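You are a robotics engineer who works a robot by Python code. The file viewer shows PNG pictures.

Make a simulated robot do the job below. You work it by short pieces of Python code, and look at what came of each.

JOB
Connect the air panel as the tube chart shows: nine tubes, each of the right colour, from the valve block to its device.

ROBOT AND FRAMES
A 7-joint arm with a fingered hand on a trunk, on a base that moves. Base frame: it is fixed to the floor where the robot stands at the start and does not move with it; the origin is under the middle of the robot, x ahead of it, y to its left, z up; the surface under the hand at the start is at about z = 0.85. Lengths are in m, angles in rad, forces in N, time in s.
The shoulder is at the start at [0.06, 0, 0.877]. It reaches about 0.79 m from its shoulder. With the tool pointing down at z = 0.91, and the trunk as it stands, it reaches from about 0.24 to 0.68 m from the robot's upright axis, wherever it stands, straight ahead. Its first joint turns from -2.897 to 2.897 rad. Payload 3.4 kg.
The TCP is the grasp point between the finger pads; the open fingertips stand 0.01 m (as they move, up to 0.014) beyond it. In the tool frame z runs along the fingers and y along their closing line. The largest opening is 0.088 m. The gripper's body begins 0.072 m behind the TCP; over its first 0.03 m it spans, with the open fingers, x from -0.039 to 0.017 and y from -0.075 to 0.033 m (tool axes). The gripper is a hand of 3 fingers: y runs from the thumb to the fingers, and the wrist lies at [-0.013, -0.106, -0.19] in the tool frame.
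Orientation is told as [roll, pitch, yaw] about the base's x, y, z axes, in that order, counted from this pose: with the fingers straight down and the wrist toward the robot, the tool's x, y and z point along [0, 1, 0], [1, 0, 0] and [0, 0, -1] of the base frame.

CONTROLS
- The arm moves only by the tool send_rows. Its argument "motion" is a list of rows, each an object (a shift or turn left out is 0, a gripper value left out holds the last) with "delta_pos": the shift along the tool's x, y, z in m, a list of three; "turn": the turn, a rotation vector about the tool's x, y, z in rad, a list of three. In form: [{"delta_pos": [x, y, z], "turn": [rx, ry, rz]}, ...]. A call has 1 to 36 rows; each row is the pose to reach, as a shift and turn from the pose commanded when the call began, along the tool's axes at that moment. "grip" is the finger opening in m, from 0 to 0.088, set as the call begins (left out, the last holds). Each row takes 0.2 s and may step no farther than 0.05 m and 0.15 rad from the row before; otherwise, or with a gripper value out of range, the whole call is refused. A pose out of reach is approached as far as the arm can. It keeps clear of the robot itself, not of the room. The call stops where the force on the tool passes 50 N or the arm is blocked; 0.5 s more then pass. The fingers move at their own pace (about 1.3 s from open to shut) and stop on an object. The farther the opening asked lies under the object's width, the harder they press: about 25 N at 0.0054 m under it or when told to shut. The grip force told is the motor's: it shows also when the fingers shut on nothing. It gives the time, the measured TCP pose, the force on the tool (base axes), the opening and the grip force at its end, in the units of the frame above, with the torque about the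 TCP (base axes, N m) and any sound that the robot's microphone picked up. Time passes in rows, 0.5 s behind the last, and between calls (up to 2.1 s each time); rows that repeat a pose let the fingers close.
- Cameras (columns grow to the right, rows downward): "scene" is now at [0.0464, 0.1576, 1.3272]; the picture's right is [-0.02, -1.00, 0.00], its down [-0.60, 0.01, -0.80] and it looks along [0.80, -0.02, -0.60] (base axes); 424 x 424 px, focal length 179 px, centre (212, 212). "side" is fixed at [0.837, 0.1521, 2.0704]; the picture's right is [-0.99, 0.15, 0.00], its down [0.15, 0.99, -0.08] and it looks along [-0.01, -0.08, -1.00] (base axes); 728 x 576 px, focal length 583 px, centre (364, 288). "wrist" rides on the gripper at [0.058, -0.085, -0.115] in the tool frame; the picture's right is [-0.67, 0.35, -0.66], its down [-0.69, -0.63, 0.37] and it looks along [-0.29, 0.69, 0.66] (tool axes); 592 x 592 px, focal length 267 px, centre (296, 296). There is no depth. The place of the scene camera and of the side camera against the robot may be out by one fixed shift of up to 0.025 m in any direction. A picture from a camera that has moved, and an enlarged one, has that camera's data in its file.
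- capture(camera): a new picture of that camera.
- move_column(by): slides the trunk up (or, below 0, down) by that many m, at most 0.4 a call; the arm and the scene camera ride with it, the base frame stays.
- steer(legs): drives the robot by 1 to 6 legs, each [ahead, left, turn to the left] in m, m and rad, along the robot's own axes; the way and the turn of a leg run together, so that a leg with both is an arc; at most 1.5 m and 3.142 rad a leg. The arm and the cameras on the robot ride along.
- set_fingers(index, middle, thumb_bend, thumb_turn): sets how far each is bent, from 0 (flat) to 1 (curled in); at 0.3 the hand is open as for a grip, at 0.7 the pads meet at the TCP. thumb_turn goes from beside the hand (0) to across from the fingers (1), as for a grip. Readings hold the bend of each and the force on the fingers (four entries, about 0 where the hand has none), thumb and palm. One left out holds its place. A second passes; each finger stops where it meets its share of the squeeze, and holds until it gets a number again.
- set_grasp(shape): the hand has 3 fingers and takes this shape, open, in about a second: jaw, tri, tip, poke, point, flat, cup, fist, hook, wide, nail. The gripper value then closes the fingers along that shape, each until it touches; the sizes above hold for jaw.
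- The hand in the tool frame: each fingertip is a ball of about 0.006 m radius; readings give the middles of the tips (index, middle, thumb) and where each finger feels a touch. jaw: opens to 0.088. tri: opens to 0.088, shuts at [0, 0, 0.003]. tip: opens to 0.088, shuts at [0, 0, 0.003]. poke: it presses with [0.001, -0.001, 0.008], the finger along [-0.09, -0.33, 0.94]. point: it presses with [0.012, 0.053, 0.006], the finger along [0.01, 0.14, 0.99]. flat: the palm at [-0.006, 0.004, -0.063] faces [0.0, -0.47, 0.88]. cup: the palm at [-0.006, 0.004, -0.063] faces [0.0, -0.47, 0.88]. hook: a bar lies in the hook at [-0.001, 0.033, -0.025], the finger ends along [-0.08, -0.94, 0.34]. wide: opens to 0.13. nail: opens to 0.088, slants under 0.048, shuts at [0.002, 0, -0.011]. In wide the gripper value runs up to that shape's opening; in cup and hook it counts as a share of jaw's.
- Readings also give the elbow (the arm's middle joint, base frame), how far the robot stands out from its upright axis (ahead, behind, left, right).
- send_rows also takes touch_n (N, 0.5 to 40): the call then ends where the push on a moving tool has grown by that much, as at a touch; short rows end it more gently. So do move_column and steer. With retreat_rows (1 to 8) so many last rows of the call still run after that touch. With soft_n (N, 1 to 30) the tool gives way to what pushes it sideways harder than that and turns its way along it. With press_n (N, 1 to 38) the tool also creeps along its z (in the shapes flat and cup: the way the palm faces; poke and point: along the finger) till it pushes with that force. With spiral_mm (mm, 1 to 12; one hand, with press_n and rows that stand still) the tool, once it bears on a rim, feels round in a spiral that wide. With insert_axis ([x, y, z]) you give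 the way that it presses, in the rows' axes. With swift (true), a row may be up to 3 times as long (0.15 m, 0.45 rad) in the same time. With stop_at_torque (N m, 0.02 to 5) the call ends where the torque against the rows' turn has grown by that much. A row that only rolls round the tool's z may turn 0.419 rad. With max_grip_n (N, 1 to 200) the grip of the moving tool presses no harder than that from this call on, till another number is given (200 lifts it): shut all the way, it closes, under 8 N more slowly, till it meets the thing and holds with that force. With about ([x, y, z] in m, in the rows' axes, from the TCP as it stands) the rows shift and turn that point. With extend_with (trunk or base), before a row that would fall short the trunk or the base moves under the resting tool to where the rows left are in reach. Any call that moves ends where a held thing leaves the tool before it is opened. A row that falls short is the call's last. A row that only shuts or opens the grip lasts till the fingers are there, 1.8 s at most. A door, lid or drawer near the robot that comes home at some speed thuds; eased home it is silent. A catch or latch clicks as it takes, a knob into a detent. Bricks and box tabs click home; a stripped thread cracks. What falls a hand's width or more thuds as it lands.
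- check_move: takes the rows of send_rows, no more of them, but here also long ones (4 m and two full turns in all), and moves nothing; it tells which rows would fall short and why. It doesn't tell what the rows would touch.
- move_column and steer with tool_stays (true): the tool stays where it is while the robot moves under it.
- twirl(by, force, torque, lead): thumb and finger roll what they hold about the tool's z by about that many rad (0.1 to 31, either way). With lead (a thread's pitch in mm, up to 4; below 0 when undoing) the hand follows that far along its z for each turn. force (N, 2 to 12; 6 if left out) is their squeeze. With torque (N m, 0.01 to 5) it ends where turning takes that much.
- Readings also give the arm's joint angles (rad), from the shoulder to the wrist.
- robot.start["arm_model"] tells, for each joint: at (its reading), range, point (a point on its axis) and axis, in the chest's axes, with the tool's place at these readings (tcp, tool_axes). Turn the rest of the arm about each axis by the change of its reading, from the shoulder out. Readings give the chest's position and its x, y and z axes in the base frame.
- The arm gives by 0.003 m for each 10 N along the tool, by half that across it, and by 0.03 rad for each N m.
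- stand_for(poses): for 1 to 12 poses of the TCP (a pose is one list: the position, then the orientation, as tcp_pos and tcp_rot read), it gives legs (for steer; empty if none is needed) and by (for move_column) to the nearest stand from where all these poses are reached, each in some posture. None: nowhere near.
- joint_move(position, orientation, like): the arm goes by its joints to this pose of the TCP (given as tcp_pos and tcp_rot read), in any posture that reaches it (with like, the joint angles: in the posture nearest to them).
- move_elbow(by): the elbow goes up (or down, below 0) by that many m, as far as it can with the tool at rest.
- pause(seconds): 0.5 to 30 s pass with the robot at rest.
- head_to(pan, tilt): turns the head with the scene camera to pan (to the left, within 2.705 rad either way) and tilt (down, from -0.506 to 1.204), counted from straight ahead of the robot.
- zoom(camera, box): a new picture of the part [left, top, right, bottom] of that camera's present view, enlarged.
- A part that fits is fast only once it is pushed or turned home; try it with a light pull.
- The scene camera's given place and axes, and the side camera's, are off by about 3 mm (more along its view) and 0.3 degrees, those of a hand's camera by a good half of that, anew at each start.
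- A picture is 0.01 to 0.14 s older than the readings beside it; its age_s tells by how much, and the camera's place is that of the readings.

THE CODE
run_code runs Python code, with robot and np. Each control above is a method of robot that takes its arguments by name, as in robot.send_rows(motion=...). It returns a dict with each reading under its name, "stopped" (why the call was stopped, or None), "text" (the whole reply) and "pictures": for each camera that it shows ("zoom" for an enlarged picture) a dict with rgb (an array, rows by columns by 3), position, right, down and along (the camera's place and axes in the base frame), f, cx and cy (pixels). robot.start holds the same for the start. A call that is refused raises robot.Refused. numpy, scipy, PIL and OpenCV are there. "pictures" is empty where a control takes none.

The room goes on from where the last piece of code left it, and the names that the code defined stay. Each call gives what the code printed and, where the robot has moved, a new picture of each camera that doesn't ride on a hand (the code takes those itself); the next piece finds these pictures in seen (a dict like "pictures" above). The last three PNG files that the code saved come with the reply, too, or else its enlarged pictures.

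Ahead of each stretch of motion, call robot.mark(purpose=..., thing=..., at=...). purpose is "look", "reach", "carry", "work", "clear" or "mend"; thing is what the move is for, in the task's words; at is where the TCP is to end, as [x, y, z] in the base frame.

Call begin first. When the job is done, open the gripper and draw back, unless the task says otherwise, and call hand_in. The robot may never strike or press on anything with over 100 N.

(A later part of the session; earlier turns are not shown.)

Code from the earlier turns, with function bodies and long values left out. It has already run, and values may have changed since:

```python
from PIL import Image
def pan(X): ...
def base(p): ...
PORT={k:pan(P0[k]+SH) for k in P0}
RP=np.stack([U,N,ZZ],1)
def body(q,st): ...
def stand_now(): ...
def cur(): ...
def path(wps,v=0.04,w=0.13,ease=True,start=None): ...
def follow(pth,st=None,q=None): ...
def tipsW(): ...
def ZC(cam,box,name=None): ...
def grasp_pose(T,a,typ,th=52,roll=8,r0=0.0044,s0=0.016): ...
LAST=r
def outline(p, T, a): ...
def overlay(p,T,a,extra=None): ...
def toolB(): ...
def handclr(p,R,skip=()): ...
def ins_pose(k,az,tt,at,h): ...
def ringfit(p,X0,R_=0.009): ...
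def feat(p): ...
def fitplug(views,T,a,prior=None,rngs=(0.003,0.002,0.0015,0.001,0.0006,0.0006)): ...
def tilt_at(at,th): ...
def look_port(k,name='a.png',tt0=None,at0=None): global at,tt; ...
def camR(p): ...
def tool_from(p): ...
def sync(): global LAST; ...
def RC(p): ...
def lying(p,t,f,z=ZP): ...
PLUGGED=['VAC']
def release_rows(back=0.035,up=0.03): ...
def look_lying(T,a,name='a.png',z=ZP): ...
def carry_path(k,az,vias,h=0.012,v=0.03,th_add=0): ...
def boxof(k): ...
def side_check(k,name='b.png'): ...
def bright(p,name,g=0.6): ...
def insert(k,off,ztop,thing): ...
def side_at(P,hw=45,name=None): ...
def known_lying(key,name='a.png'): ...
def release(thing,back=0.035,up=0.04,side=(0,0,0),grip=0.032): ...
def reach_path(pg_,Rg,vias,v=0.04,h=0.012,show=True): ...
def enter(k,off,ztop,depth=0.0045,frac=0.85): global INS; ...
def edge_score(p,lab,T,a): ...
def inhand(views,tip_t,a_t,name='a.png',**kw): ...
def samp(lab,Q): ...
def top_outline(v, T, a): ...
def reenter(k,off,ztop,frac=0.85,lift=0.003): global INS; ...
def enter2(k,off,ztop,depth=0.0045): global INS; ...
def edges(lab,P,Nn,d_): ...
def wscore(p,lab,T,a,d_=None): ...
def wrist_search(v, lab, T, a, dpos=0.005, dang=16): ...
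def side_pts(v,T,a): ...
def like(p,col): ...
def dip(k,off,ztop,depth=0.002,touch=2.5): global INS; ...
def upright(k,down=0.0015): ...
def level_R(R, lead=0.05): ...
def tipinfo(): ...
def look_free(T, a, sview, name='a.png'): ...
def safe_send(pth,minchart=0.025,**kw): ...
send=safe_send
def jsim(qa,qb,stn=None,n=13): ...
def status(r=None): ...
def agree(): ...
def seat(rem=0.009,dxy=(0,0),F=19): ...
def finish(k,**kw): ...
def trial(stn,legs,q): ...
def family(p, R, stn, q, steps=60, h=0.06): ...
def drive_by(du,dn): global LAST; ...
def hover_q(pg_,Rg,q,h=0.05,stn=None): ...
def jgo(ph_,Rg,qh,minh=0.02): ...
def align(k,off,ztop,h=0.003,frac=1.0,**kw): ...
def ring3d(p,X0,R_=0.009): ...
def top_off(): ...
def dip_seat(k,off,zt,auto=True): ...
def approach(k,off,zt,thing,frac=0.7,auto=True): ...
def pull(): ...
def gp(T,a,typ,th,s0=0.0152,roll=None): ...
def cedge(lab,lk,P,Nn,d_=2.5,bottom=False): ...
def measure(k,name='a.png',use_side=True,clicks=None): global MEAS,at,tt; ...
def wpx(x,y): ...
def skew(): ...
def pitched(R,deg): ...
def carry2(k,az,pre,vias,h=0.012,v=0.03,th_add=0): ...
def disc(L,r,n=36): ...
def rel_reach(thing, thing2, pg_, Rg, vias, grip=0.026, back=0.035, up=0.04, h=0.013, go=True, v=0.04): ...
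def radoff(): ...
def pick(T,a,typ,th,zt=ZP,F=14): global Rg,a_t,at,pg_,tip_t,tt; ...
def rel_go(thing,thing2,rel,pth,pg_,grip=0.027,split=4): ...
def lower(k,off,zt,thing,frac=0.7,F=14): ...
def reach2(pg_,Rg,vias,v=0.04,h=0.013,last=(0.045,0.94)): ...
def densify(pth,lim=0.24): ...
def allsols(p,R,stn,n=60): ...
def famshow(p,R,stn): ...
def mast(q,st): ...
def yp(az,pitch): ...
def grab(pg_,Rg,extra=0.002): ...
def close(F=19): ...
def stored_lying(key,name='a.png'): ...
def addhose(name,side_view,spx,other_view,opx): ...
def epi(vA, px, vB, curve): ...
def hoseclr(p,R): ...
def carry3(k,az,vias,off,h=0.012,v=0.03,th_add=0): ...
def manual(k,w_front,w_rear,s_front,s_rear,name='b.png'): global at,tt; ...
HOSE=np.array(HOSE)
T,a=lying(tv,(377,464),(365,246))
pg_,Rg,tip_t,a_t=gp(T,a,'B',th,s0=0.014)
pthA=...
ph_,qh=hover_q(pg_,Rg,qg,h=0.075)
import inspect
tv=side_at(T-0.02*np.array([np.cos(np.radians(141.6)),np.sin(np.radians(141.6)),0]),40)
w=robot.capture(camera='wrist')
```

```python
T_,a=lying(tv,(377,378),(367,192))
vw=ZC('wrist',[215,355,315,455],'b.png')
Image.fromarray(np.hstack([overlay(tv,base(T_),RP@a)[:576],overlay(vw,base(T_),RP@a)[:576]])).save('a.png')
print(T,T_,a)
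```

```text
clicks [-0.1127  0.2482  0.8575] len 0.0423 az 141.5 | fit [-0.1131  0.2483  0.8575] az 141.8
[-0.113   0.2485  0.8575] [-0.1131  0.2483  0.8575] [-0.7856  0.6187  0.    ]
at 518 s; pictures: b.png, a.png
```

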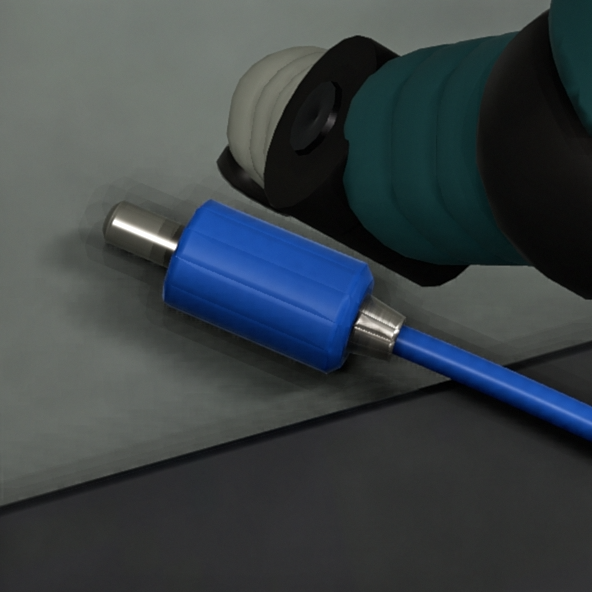

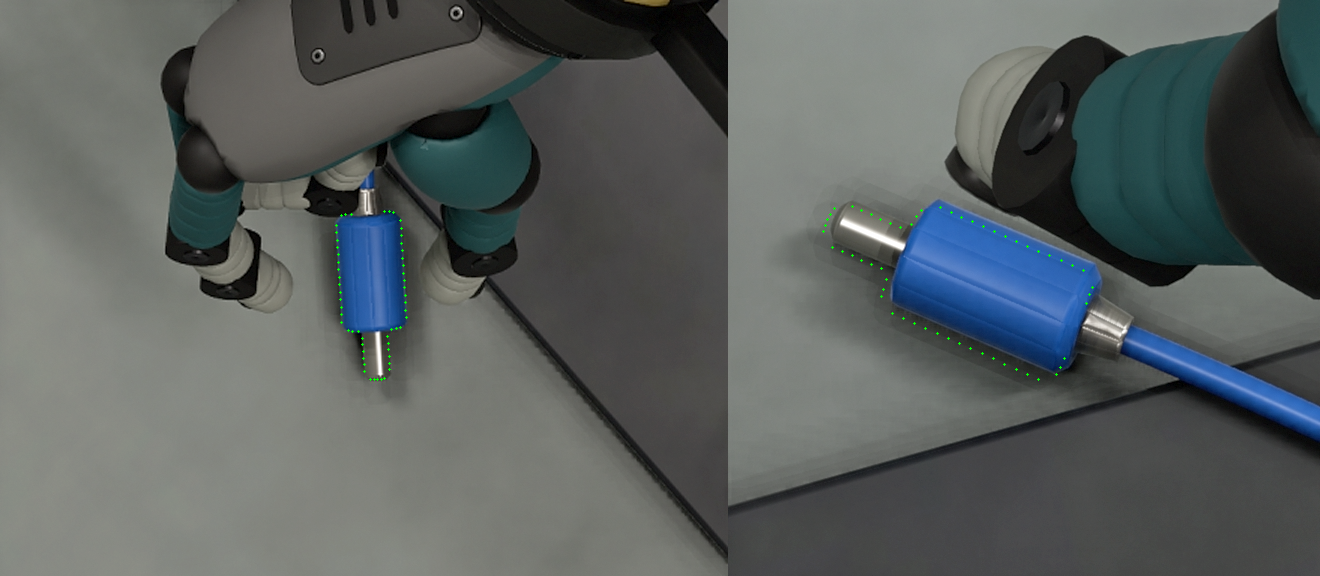

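```python
T=T_
pg_,Rg,tip_t,a_t=gp(T,a,'B',55,s0=0.014)
pth=path([(pg_+[0,0,0.013]+Rg[:,1]*0.002,Rg)],v=0.025)
send(pth+[pth[-1]],grip=0.0235)
Tw,aw=look_lying(T,a)
print([pan(x) for x in tipsW()], LAST['fingertips'])
```

```text
t 519.6 | tcp [-0.0912  0.2343  0.876 ] F [ 0.4 -0.7 -0.5] w 0.0208 gf 0.2 q [-0.66  0.89 -0.76  2.08 -0.52 -0.61  1.82] chest 1.119 clr 0.150
wrist fit [-0.1127  0.2491  0.8575] d [ 0.0004  0.0008 -0.    ] az 143.1 [-0.7994  0.6008 -0.0017]
[array([-0.0827,  0.2496,  0.8716]), array([-0.0714,  0.2151,  0.9024]), array([-0.1047,  0.221 ,  0.8744])] [[0.0, 0.0176, 0.0039], [-0.0073, -0.003, -0.0384], [0.0008, -0.0185, 0.0019]]
at 520 s; pictures: scene, side, a.png
```

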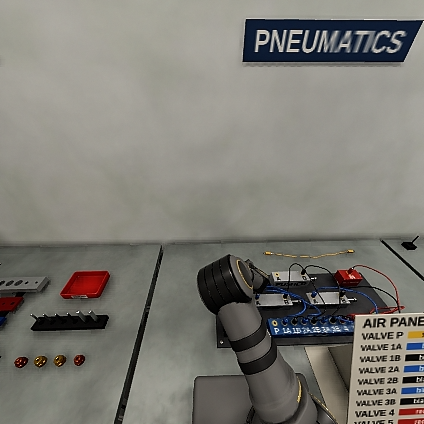

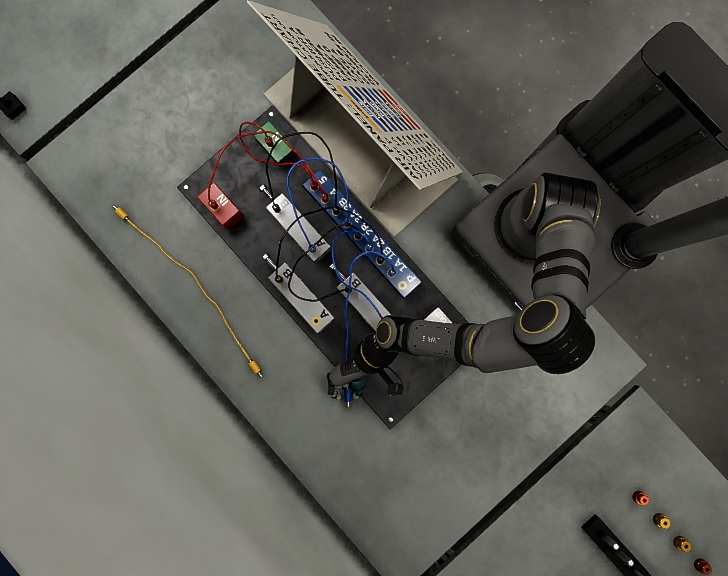

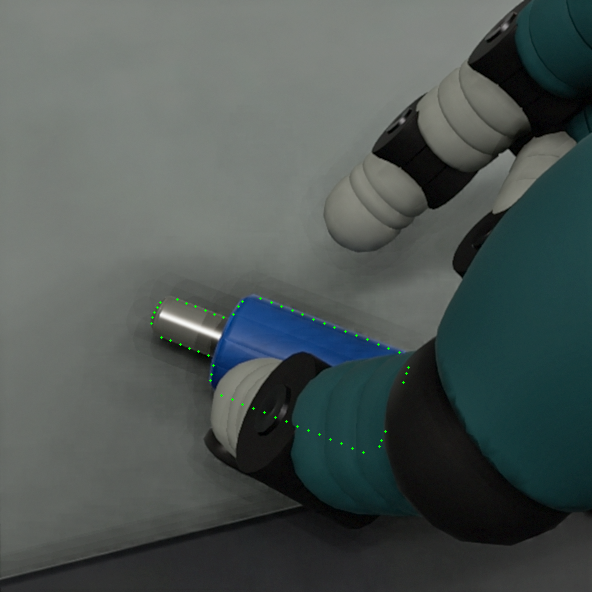

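```python
T=0.3*T+0.7*Tw
pg_,Rg,tip_t,a_t=gp(T,a,'B',55,s0=0.014)
pgo=pg_+Rg[:,1]*0.0035
grab(pgo,Rg,0.002)
print([pan(x) for x in tipsW()], LAST['fingertips'],LAST.get('touch'),LAST.get('finger forces'))
v=ZC('wrist',[205,275,345,415],'a.png')
```

```text
t 521.3 | tcp [-0.0917  0.2364  0.8609] F [-0.1  2.1  3.8] w 0.0274 gf 0.0 q [-0.65  0.95 -0.74  2.05 -0.46 -0.64  1.8 ] chest 1.119 clr 0.150
tips z [np.float64(0.8568), np.float64(0.8575)]
[array([-0.0817,  0.2495,  0.8568]), array([-0.0703,  0.2159,  0.8863]), array([-0.1043,  0.2226,  0.8575])] [[0.0, 0.0168, 0.0026], [-0.0073, -0.003, -0.0384], [0.0013, -0.0183, 0.0031]] [[-0.004, 0.0178, 0.0087], None, [-0.0036, -0.0237, -0.0005]] [1.2, 0.0, 0.0, 0.1, 2.3, 0.0]
at 521 s; pictures: scene, side, a.png
```

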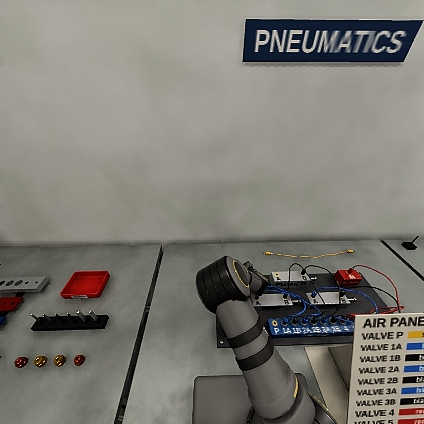

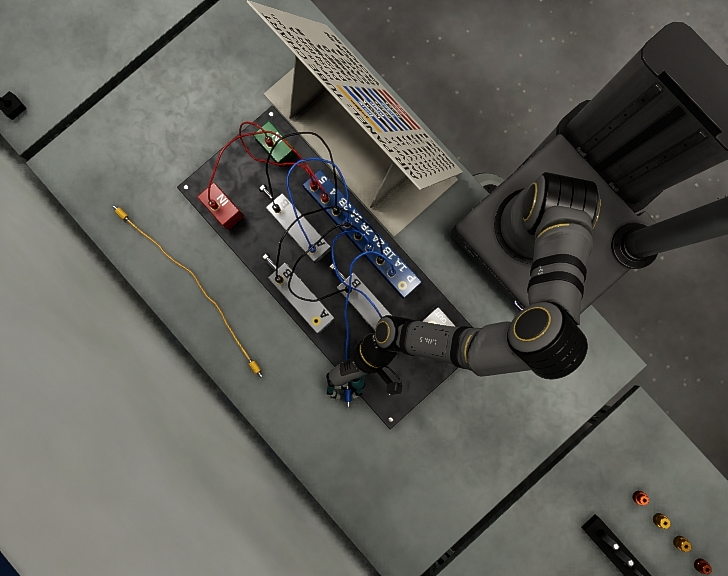

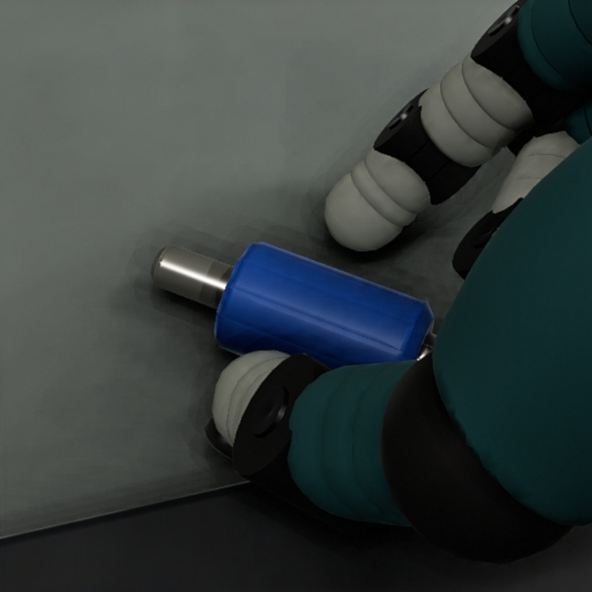

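```python
r=close(13);v=ZC('wrist',[225,305,325,405]);tt,at=inhand([v],tip_t,a_t);d,s=skew();o=radoff()
```

```text
t 523.0 | tcp [-0.0919  0.235   0.8588] F [ 0.3 -1.2  3.7] w 0.0109 gf 12.6 q [-0.64  0.95 -0.74  2.05 -0.46 -0.64  1.8 ] chest 1.119 clr 0.150
   > mean force: [0.46, -0.09, 3.92]
[[0.0021, 0.0106, 0.0022], [-0.0072, -0.0035, -0.0446], [0.0008, -0.0115, 0.0017]]
score 11.3 tip_t [ 0.0207 -0.0008  0.0141] a_t [ 0.8181 -0.0498  0.5729] theta 55.0 tip(panel) [-0.1111  0.2493  0.8595] axis [-0.8175  0.5759  0.0031]
tip distance 0.0221 radial skew -0.0003 axial -0.0014 gf 12.6 touch [[0.0021, 0.007, 0.0031], None, [0.0008, -0.0091, 0.0031]]
radial offset -0.0011 tips z [0.8584 0.8583]
at 523 s; pictures: scene, side, a.png
```

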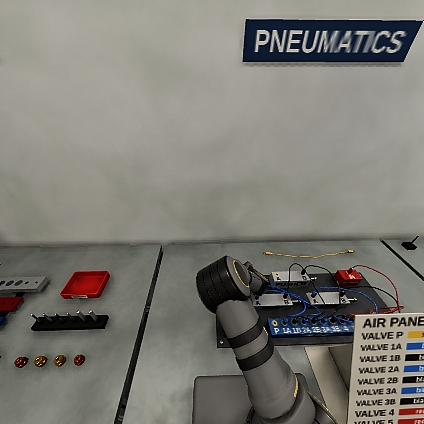

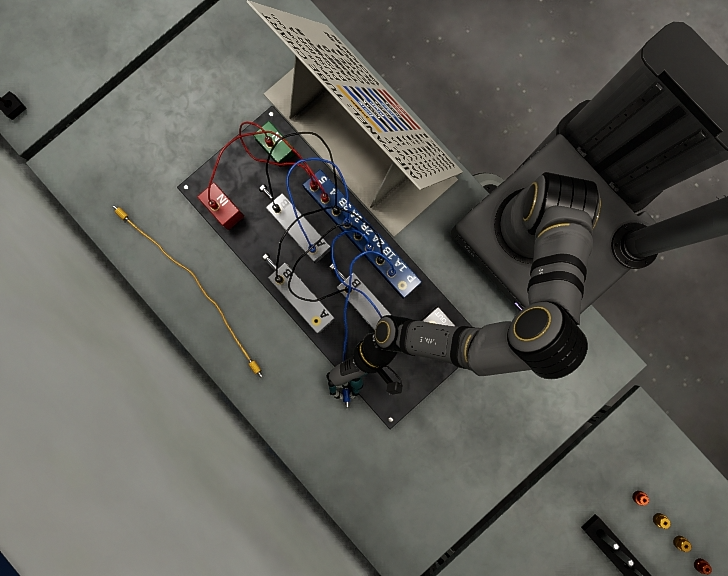

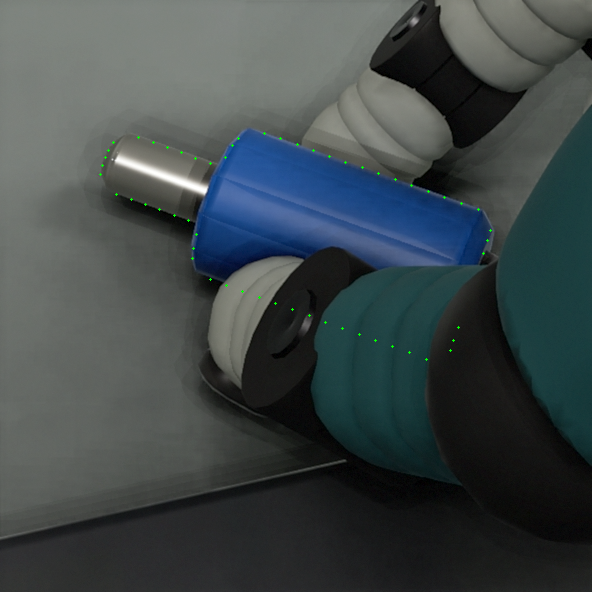

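```python
p,R=cur()
for az in (-35,-50,-62):
    pth=carry3('PA',az,[(p[0]+0.002,p[1],p[2]+0.03,0.02),(-0.05,0.225,1.0,0.35),(0.02,0.205,1.03,0.8)],np.array([0,0,0.03]),v=0.028,th_add=2)
    f=follow(pth)
    print([round(x[0][5],2) for x in f]); print([round(x[0][4],2) for x in f]); print(body(f[-1][0],stand_now())[2][3].round(2))
print(len(HOSE),PLUGGED)
```

```text
PA -35 17 rows ok True chart 0.143 hand (0.0348, 'pusher', 0) hose (0.023, 89, 0) seat (0.0076, 'pusher', 0) q [-0.22  0.88 -0.13  1.63 -1.25  1.15  1.27] min q4 1.63 maxdq 0.38
[np.float64(-0.61), np.float64(-0.48), np.float64(-0.27), np.float64(0.0), np.float64(0.26), np.float64(0.44), np.float64(0.58), np.float64(0.71), np.float64(0.83), np.float64(0.93), np.float64(1.02), np.float64(1.09), np.float64(1.13), np.float64(1.15), np.float64(1.19), np.float64(1.18), np.float64(1.17)]
[np.float64(-0.51), np.float64(-0.63), np.float64(-0.83), np.float64(-1.09), np.float64(-0.97), np.float64(-0.88), np.float64(-0.87), np.float64(-0.89), np.float64(-0.91), np.float64(-0.95), np.float64(-1.0), np.float64(-1.05), np.float64(-1.11), np.float64(-1.18), np.float64(-1.23), np.float64(-1.24), np.float64(-1.24)]
[-0.12 -0.05  1.28]
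PA -50 17 rows ok True chart 0.131 hand (0.0352, 'pusher', 0) hose (0.023, 89, 0) seat (0.0087, 'pusher', 0) q [-0.13  1.02 -0.06  1.34 -1.09  1.39  1.2 ] min q4 1.34 maxdq 0.44
[np.float64(-0.61), np.float64(-0.46), np.float64(-0.22), np.float64(0.11), np.float64(0.35), np.float64(0.54), np.float64(0.71), np.float64(0.85), np.float64(0.99), np.float64(1.11), np.float64(1.22), np.float64(1.31), np.float64(1.36), np.float64(1.39), np.float64(1.43), np.float64(1.42), np.float64(1.41)]
[np.float64(-0.51), np.float64(-0.64), np.float64(-0.87), np.float64(-1.06), np.float64(-0.91), np.float64(-0.82), np.float64(-0.81), np.float64(-0.82), np.float64(-0.85), np.float64(-0.88), np.float64(-0.91), np.float64(-0.96), np.float64(-1.0), np.float64(-1.05), np.float64(-1.09), np.float64(-1.09), np.float64(-1.09)]
[-0.11 -0.03  1.24]
PA -62 17 rows ok True chart 0.124 hand (0.0354, 'pusher', 0) hose (0.023, 89, 0) seat (0.0081, 'pusher', 3) q [-0.08  1.15 -0.04  1.07 -0.98  1.58  1.15] min q4 1.07 maxdq 0.52
[np.float64(-0.6), np.float64(-0.44), np.float64(-0.18), np.float64(0.17), np.float64(0.41), np.float64(0.62), np.float64(0.79), np.float64(0.95), np.float64(1.1), np.float64(1.24), np.float64(1.36), np.float64(1.47), np.float64(1.54), np.float64(1.57), np.float64(1.62), np.float64(1.61), np.float64(1.6)]
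[np.float64(-0.51), np.float64(-0.66), np.float64(-0.92), np.float64(-1.0), np.float64(-0.84), np.float64(-0.77), np.float64(-0.76), np.float64(-0.77), np.float64(-0.79), np.float64(-0.81), np.float64(-0.85), np.float64(-0.88), np.float64(-0.92), np.float64(-0.96), np.float64(-0.99), np.float64(-0.99), np.float64(-0.98)]
[-0.1  -0.01  1.21]
11 ['VAC', '5', '4', 'BL', '3B', 'GB', '3A', 'GA', '2B', 'TB', '2A', 'TA', '1B', 'PB', '1A']
at 523 s; pictures: none, as the robot has not moved
```

```python
pth=densify(carry3('PA',-42,[(p[0]+0.003,p[1],p[2]+0.035,0.03),(-0.055,0.225,0.99,0.33),(0.02,0.205,1.025,0.8)],np.array([0,0,0.03]),v=0.028,th_add=2),0.26)
print(len(pth))
robot.mark(purpose='carry',thing='blue tube end to PUSHER A',at=list(base(pth[-1][0])))
send(pth,grip=0.0,max_grip_n=16)
skew()
off,zt=measure('PA')
```

```text
PA -42 17 rows ok True chart 0.138 hand (0.035, 'pusher', 0) hose (0.023, 89, 0) seat (0.0082, 'pusher', 0) q [-0.18  0.94 -0.1   1.5  -1.17  1.26  1.23] min q4 1.50 maxdq 0.35
19
t 527.5 | tcp [0.0602 0.18   0.9514] F [-0.3  0.4 -0.4] w 0.0101 gf 7.4 q [-0.18  0.87 -0.1   1.52 -1.16  1.28  1.18] chest 1.119 clr 0.139
tip distance 0.0224 radial skew 0.0017 axial -0.0016 gf 7.4 touch [[0.0012, 0.0073, 0.0039], None, [0.0008, -0.0078, 0.0019]]
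wrist only: score 12.5 ring-tip [ 0.     -0.0002 -0.0145] axis [-0.0102 -0.0183 -0.9998]
side: top score 1.10 depth 0.0006 lateral 0.0002; bottom score 0.24 dd 0.0014
joint: ring-tip [-0.0025  0.0002 -0.0144] axis [ 0.0417 -0.0258 -0.9988] theta 54.5 ring [0.0608 0.1786 0.9125] ft [[0.0011, 0.0108, 0.004], [0.0008, -0.0115, 0.0017]]
at 528 s; pictures: scene, side, a.png
```

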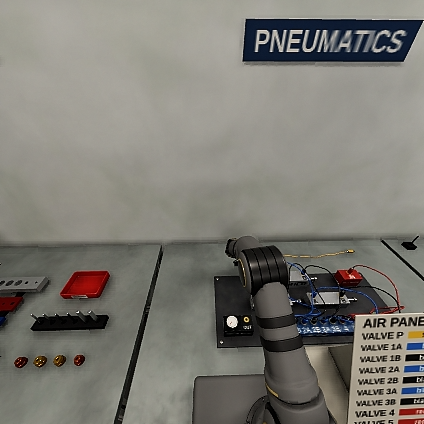

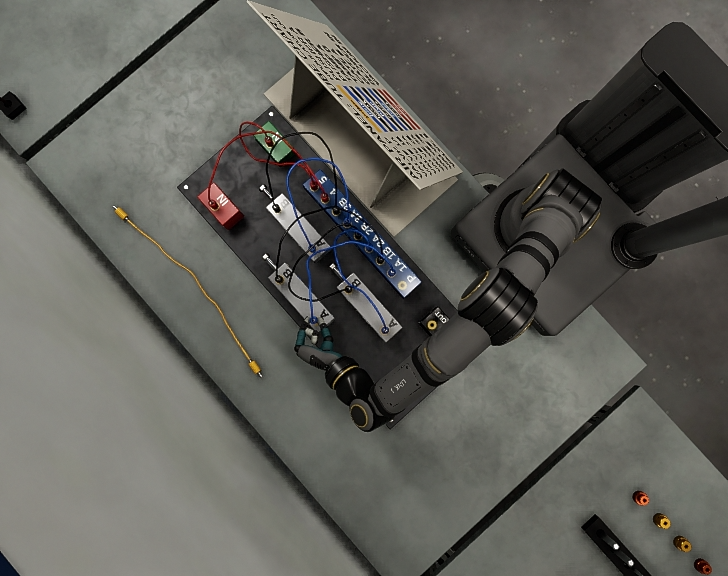

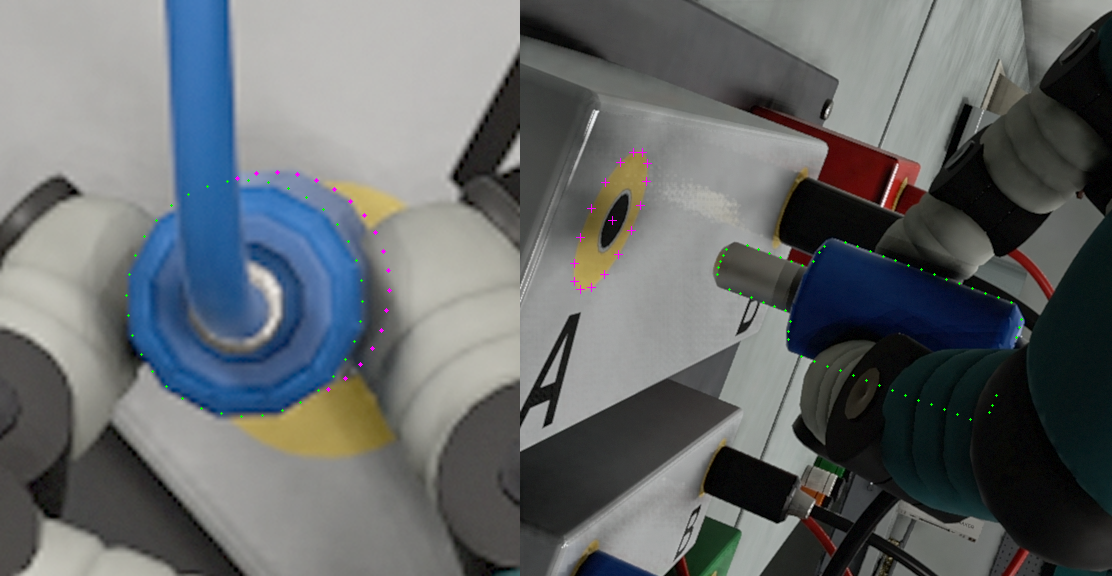

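```python
C=pan(MEAS['vs']['position']);d=PORT['PA']+[0,0,0.04]-C;print('side ray',d/np.linalg.norm(d))
tt,at=MEAS['tt0'],MEAS['at0']
off,zt=measure('PA',clicks=(None,'pinch'))
```

```text
side ray [ 0.07    0.0487 -0.9964]
wrist only: score 12.4 ring-tip [-0.0001 -0.0001 -0.0143] axis [-0.0199 -0.008  -0.9998]
side: top score 1.11 depth -0.0000 lateral 0.0002; bottom score -0.00 dd -0.0000
joint: ring-tip [-0.     -0.0001 -0.0143] axis [-0.0199 -0.008  -0.9998] theta 57.8 ring [0.0608 0.1786 0.9125] ft [[0.0011, 0.0108, 0.004], [0.0008, -0.0115, 0.0017]]
at 528 s; pictures: a.png
```

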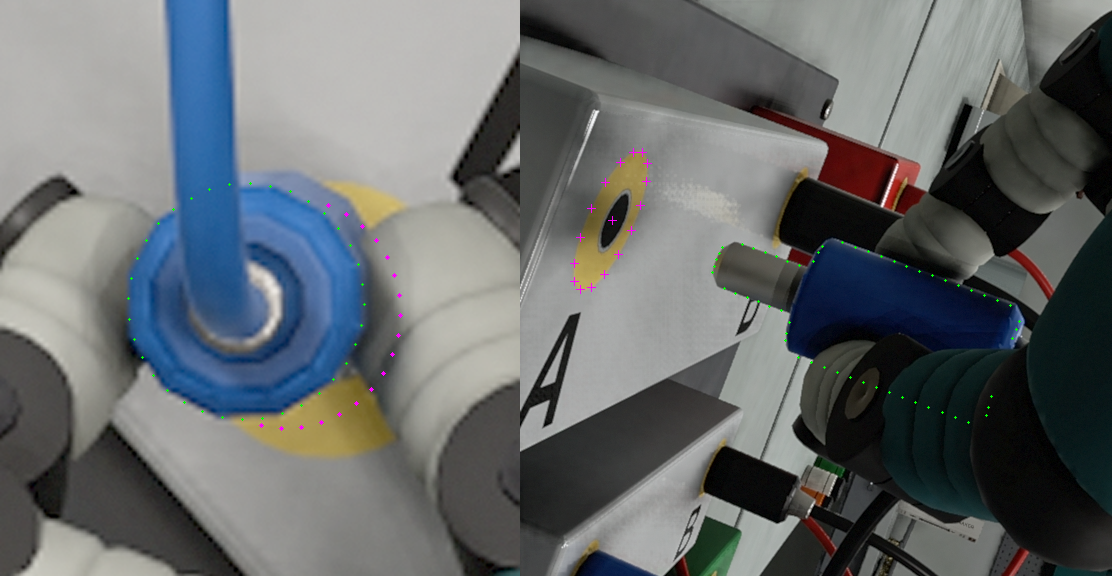

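```python
off,zt=measure('PA')
off,zt=lower('PA',off,zt,'blue tube end at PUSHER A',0.7,F=15)
```

```text
wrist only: score 12.5 ring-tip [-0.0001 -0.0001 -0.0145] axis [-0.0054 -0.0233 -0.9997]
side: top score 1.10 depth 0.0007 lateral 0.0003; bottom score 0.22 dd 0.0012
joint: ring-tip [-0.0025  0.0002 -0.0144] axis [ 0.039  -0.0297 -0.9988] theta 54.4 ring [0.0607 0.1786 0.9125] ft [[0.0011, 0.0108, 0.004], [0.0008, -0.0115, 0.0017]]
seat clearance (0.0623, 'plate', 14)
t 528.7 | tcp [0.0571 0.1777 0.942 ] F [0.4 0.1 0.4] w 0.0101 gf 6.9 q [-0.17  0.87 -0.09  1.53 -1.16  1.25  1.21] chest 1.119 clr 0.139
wrist only: score 12.6 ring-tip [ 0.0033 -0.0001 -0.0038] axis [-0.0415  0.0117 -0.9991]
side: top score 1.15 depth -0.0002 lateral 0.0000; bottom score 0.24 dd 0.0038
joint: ring-tip [-0.0018  0.0006 -0.0035] axis [ 0.0982 -0.0087 -0.9951] theta 50.6 ring [0.0609 0.1802 0.9135] ft [[0.0011, 0.0108, 0.004], [0.0008, -0.0115, 0.0017]]
agree 0.0052
tip distance 0.0224 radial skew 0.0016 axial -0.0017 gf 6.9 touch [[0.0014, 0.0076, 0.0046], None, [0.0008, -0.0068, 0.0017]]
at 529 s; pictures: scene, side, a.png, b.png
```

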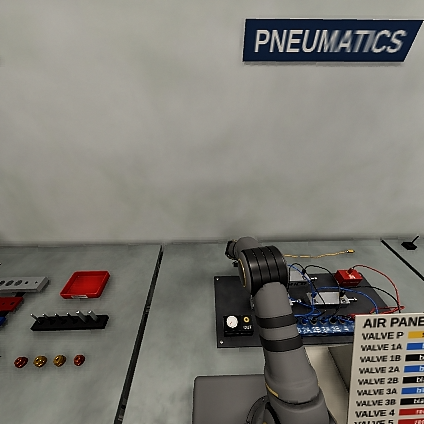

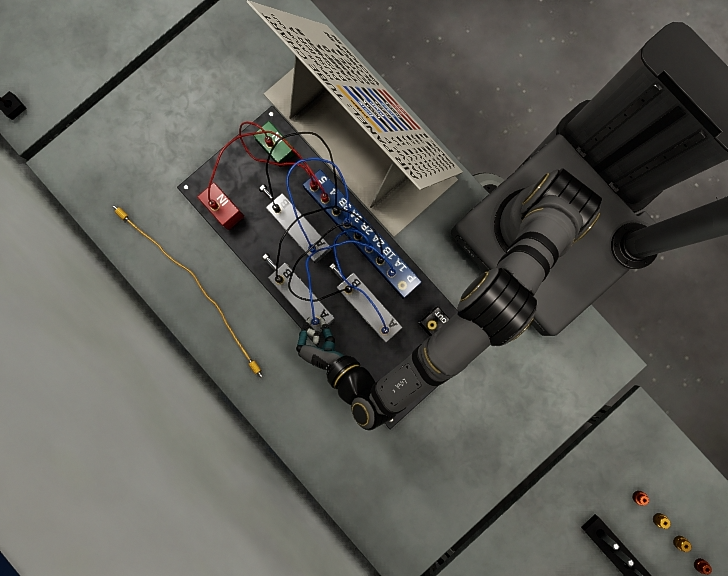

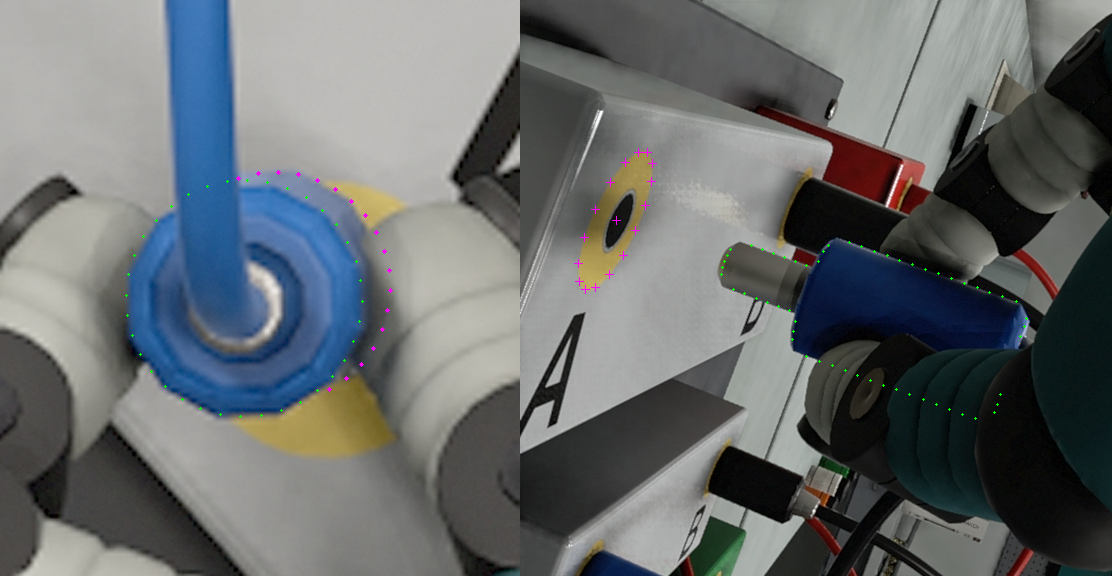

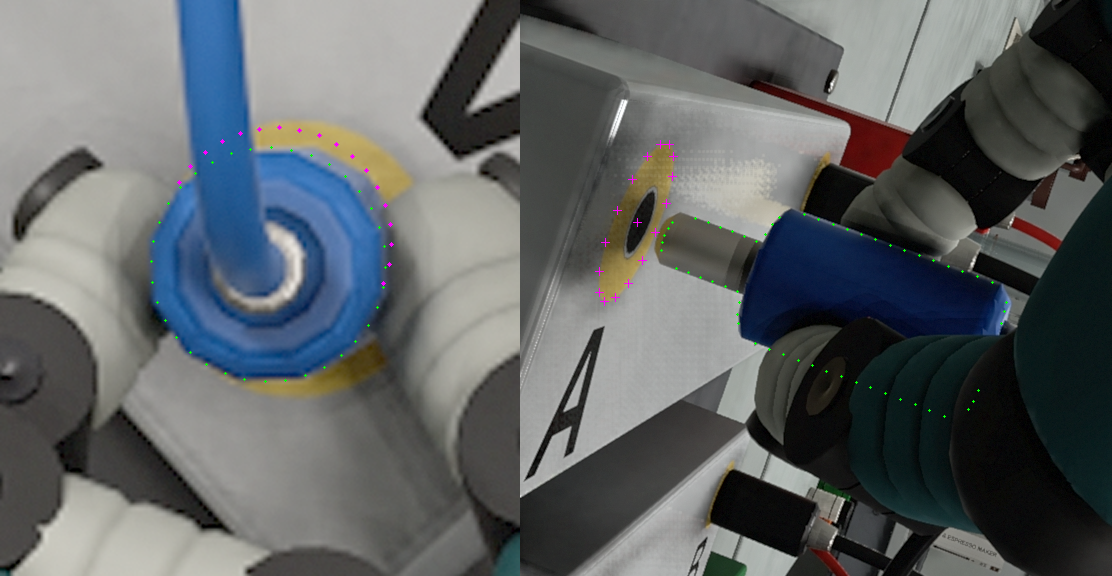

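```python
tt,at=MEAS['tt0'],MEAS['at0']
off,zt=measure('PA',clicks=((268,265),(287,259)))
```

```text
wrist only: score 12.5 ring-tip [ 0.003  -0.     -0.0039] axis [-0.0319  0.0015 -0.9995]
side: top score 1.16 depth 0.0001 lateral 0.0003; bottom score -2.06 dd 0.0020
joint: ring-tip [ 0.0001  0.0004 -0.0037] axis [ 0.0425 -0.0092 -0.9991] theta 53.0 ring [0.0607 0.1803 0.9136] ft [[0.0011, 0.0108, 0.004], [0.0008, -0.0115, 0.0017]]
at 529 s; pictures: a.png
```

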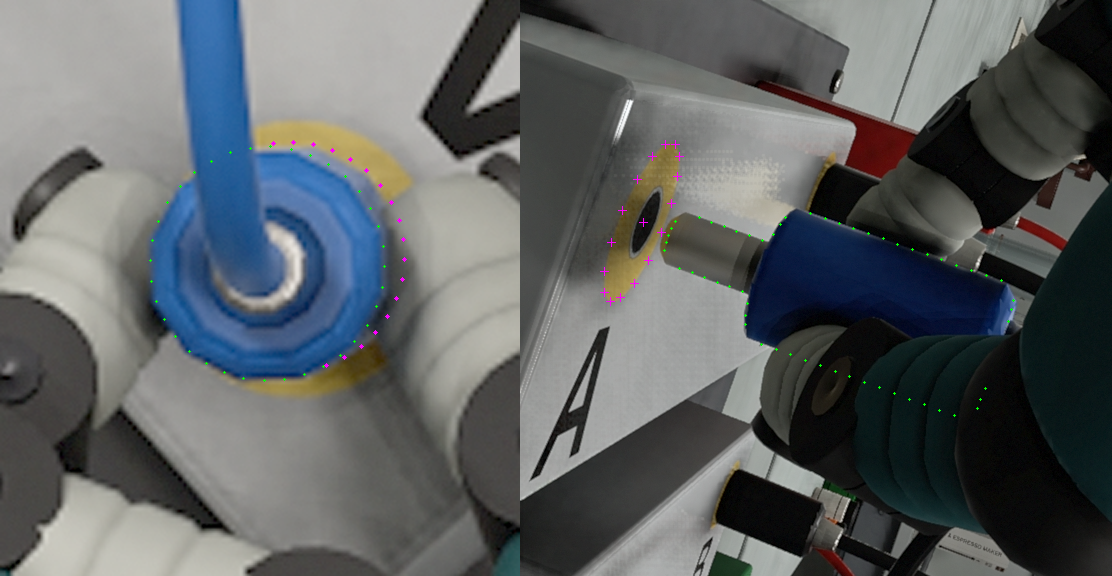

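```python
off=off+np.array([0.0006,-0.0001,0])
dip_seat('PA',off,zt)
```

```text
t 531.2 | tcp [0.0571 0.1787 0.9352] F [-0.5 -0.3  2.6] w 0.0093 gf 14.7 q [-0.17  0.89 -0.09  1.52 -1.16  1.25  1.22] chest 1.119 clr 0.138
depth 0.0035 [[-0.0001, 0.0098, 0.0032], [-0.0067, -0.0021, -0.0497], [0.0008, -0.0115, 0.0017]]
   thumb-index dz -0.0009 mid y -0.0009 mid [0.0581 0.1776 0.9336]
wrist only: score 11.2 ring-tip [ 0.0016 -0.0003  0.0022] axis [ 0.0602 -0.0048 -0.9982]
side: top score 1.30 depth 0.0011 lateral 0.0001; bottom score 0.37 dd 0.0010
joint: ring-tip [-0.0009  0.      0.0023] axis [ 0.0956 -0.0099 -0.9954] theta 50.7 ring [0.0607 0.1791 0.9136] ft [[-0.0001, 0.0098, 0.0032], [0.0008, -0.0115, 0.0017]]
lateral 0.0001 depth 0.0022 top [ 0.0026 -0.0003]
t 533.7 | tcp [0.0578 0.1792 0.9229] F [ 0.3  1.4 17.6] w 0.0089 gf 19.3 q [-0.18  0.93 -0.1   1.5  -1.16  1.24  1.24] chest 1.119 clr 0.139
   > heard: snap
   thumb-index dz 0.0011 mid y 0.0011 mid [0.0609 0.1773 0.922 ]
sank 0.0126
t 535.0 | tcp [0.0591 0.1789 0.9266] F [-1.7 -2.1 -6. ] w 0.0087 gf 18.1 q [-0.17  0.9  -0.1   1.52 -1.16  1.24  1.23] chest 1.119 clr 0.137
   > mean force: [-1.6, 0.0, -5.11]
SEATED PA pull -6.0
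at 535 s; pictures: scene, side, c.png, a.png
```

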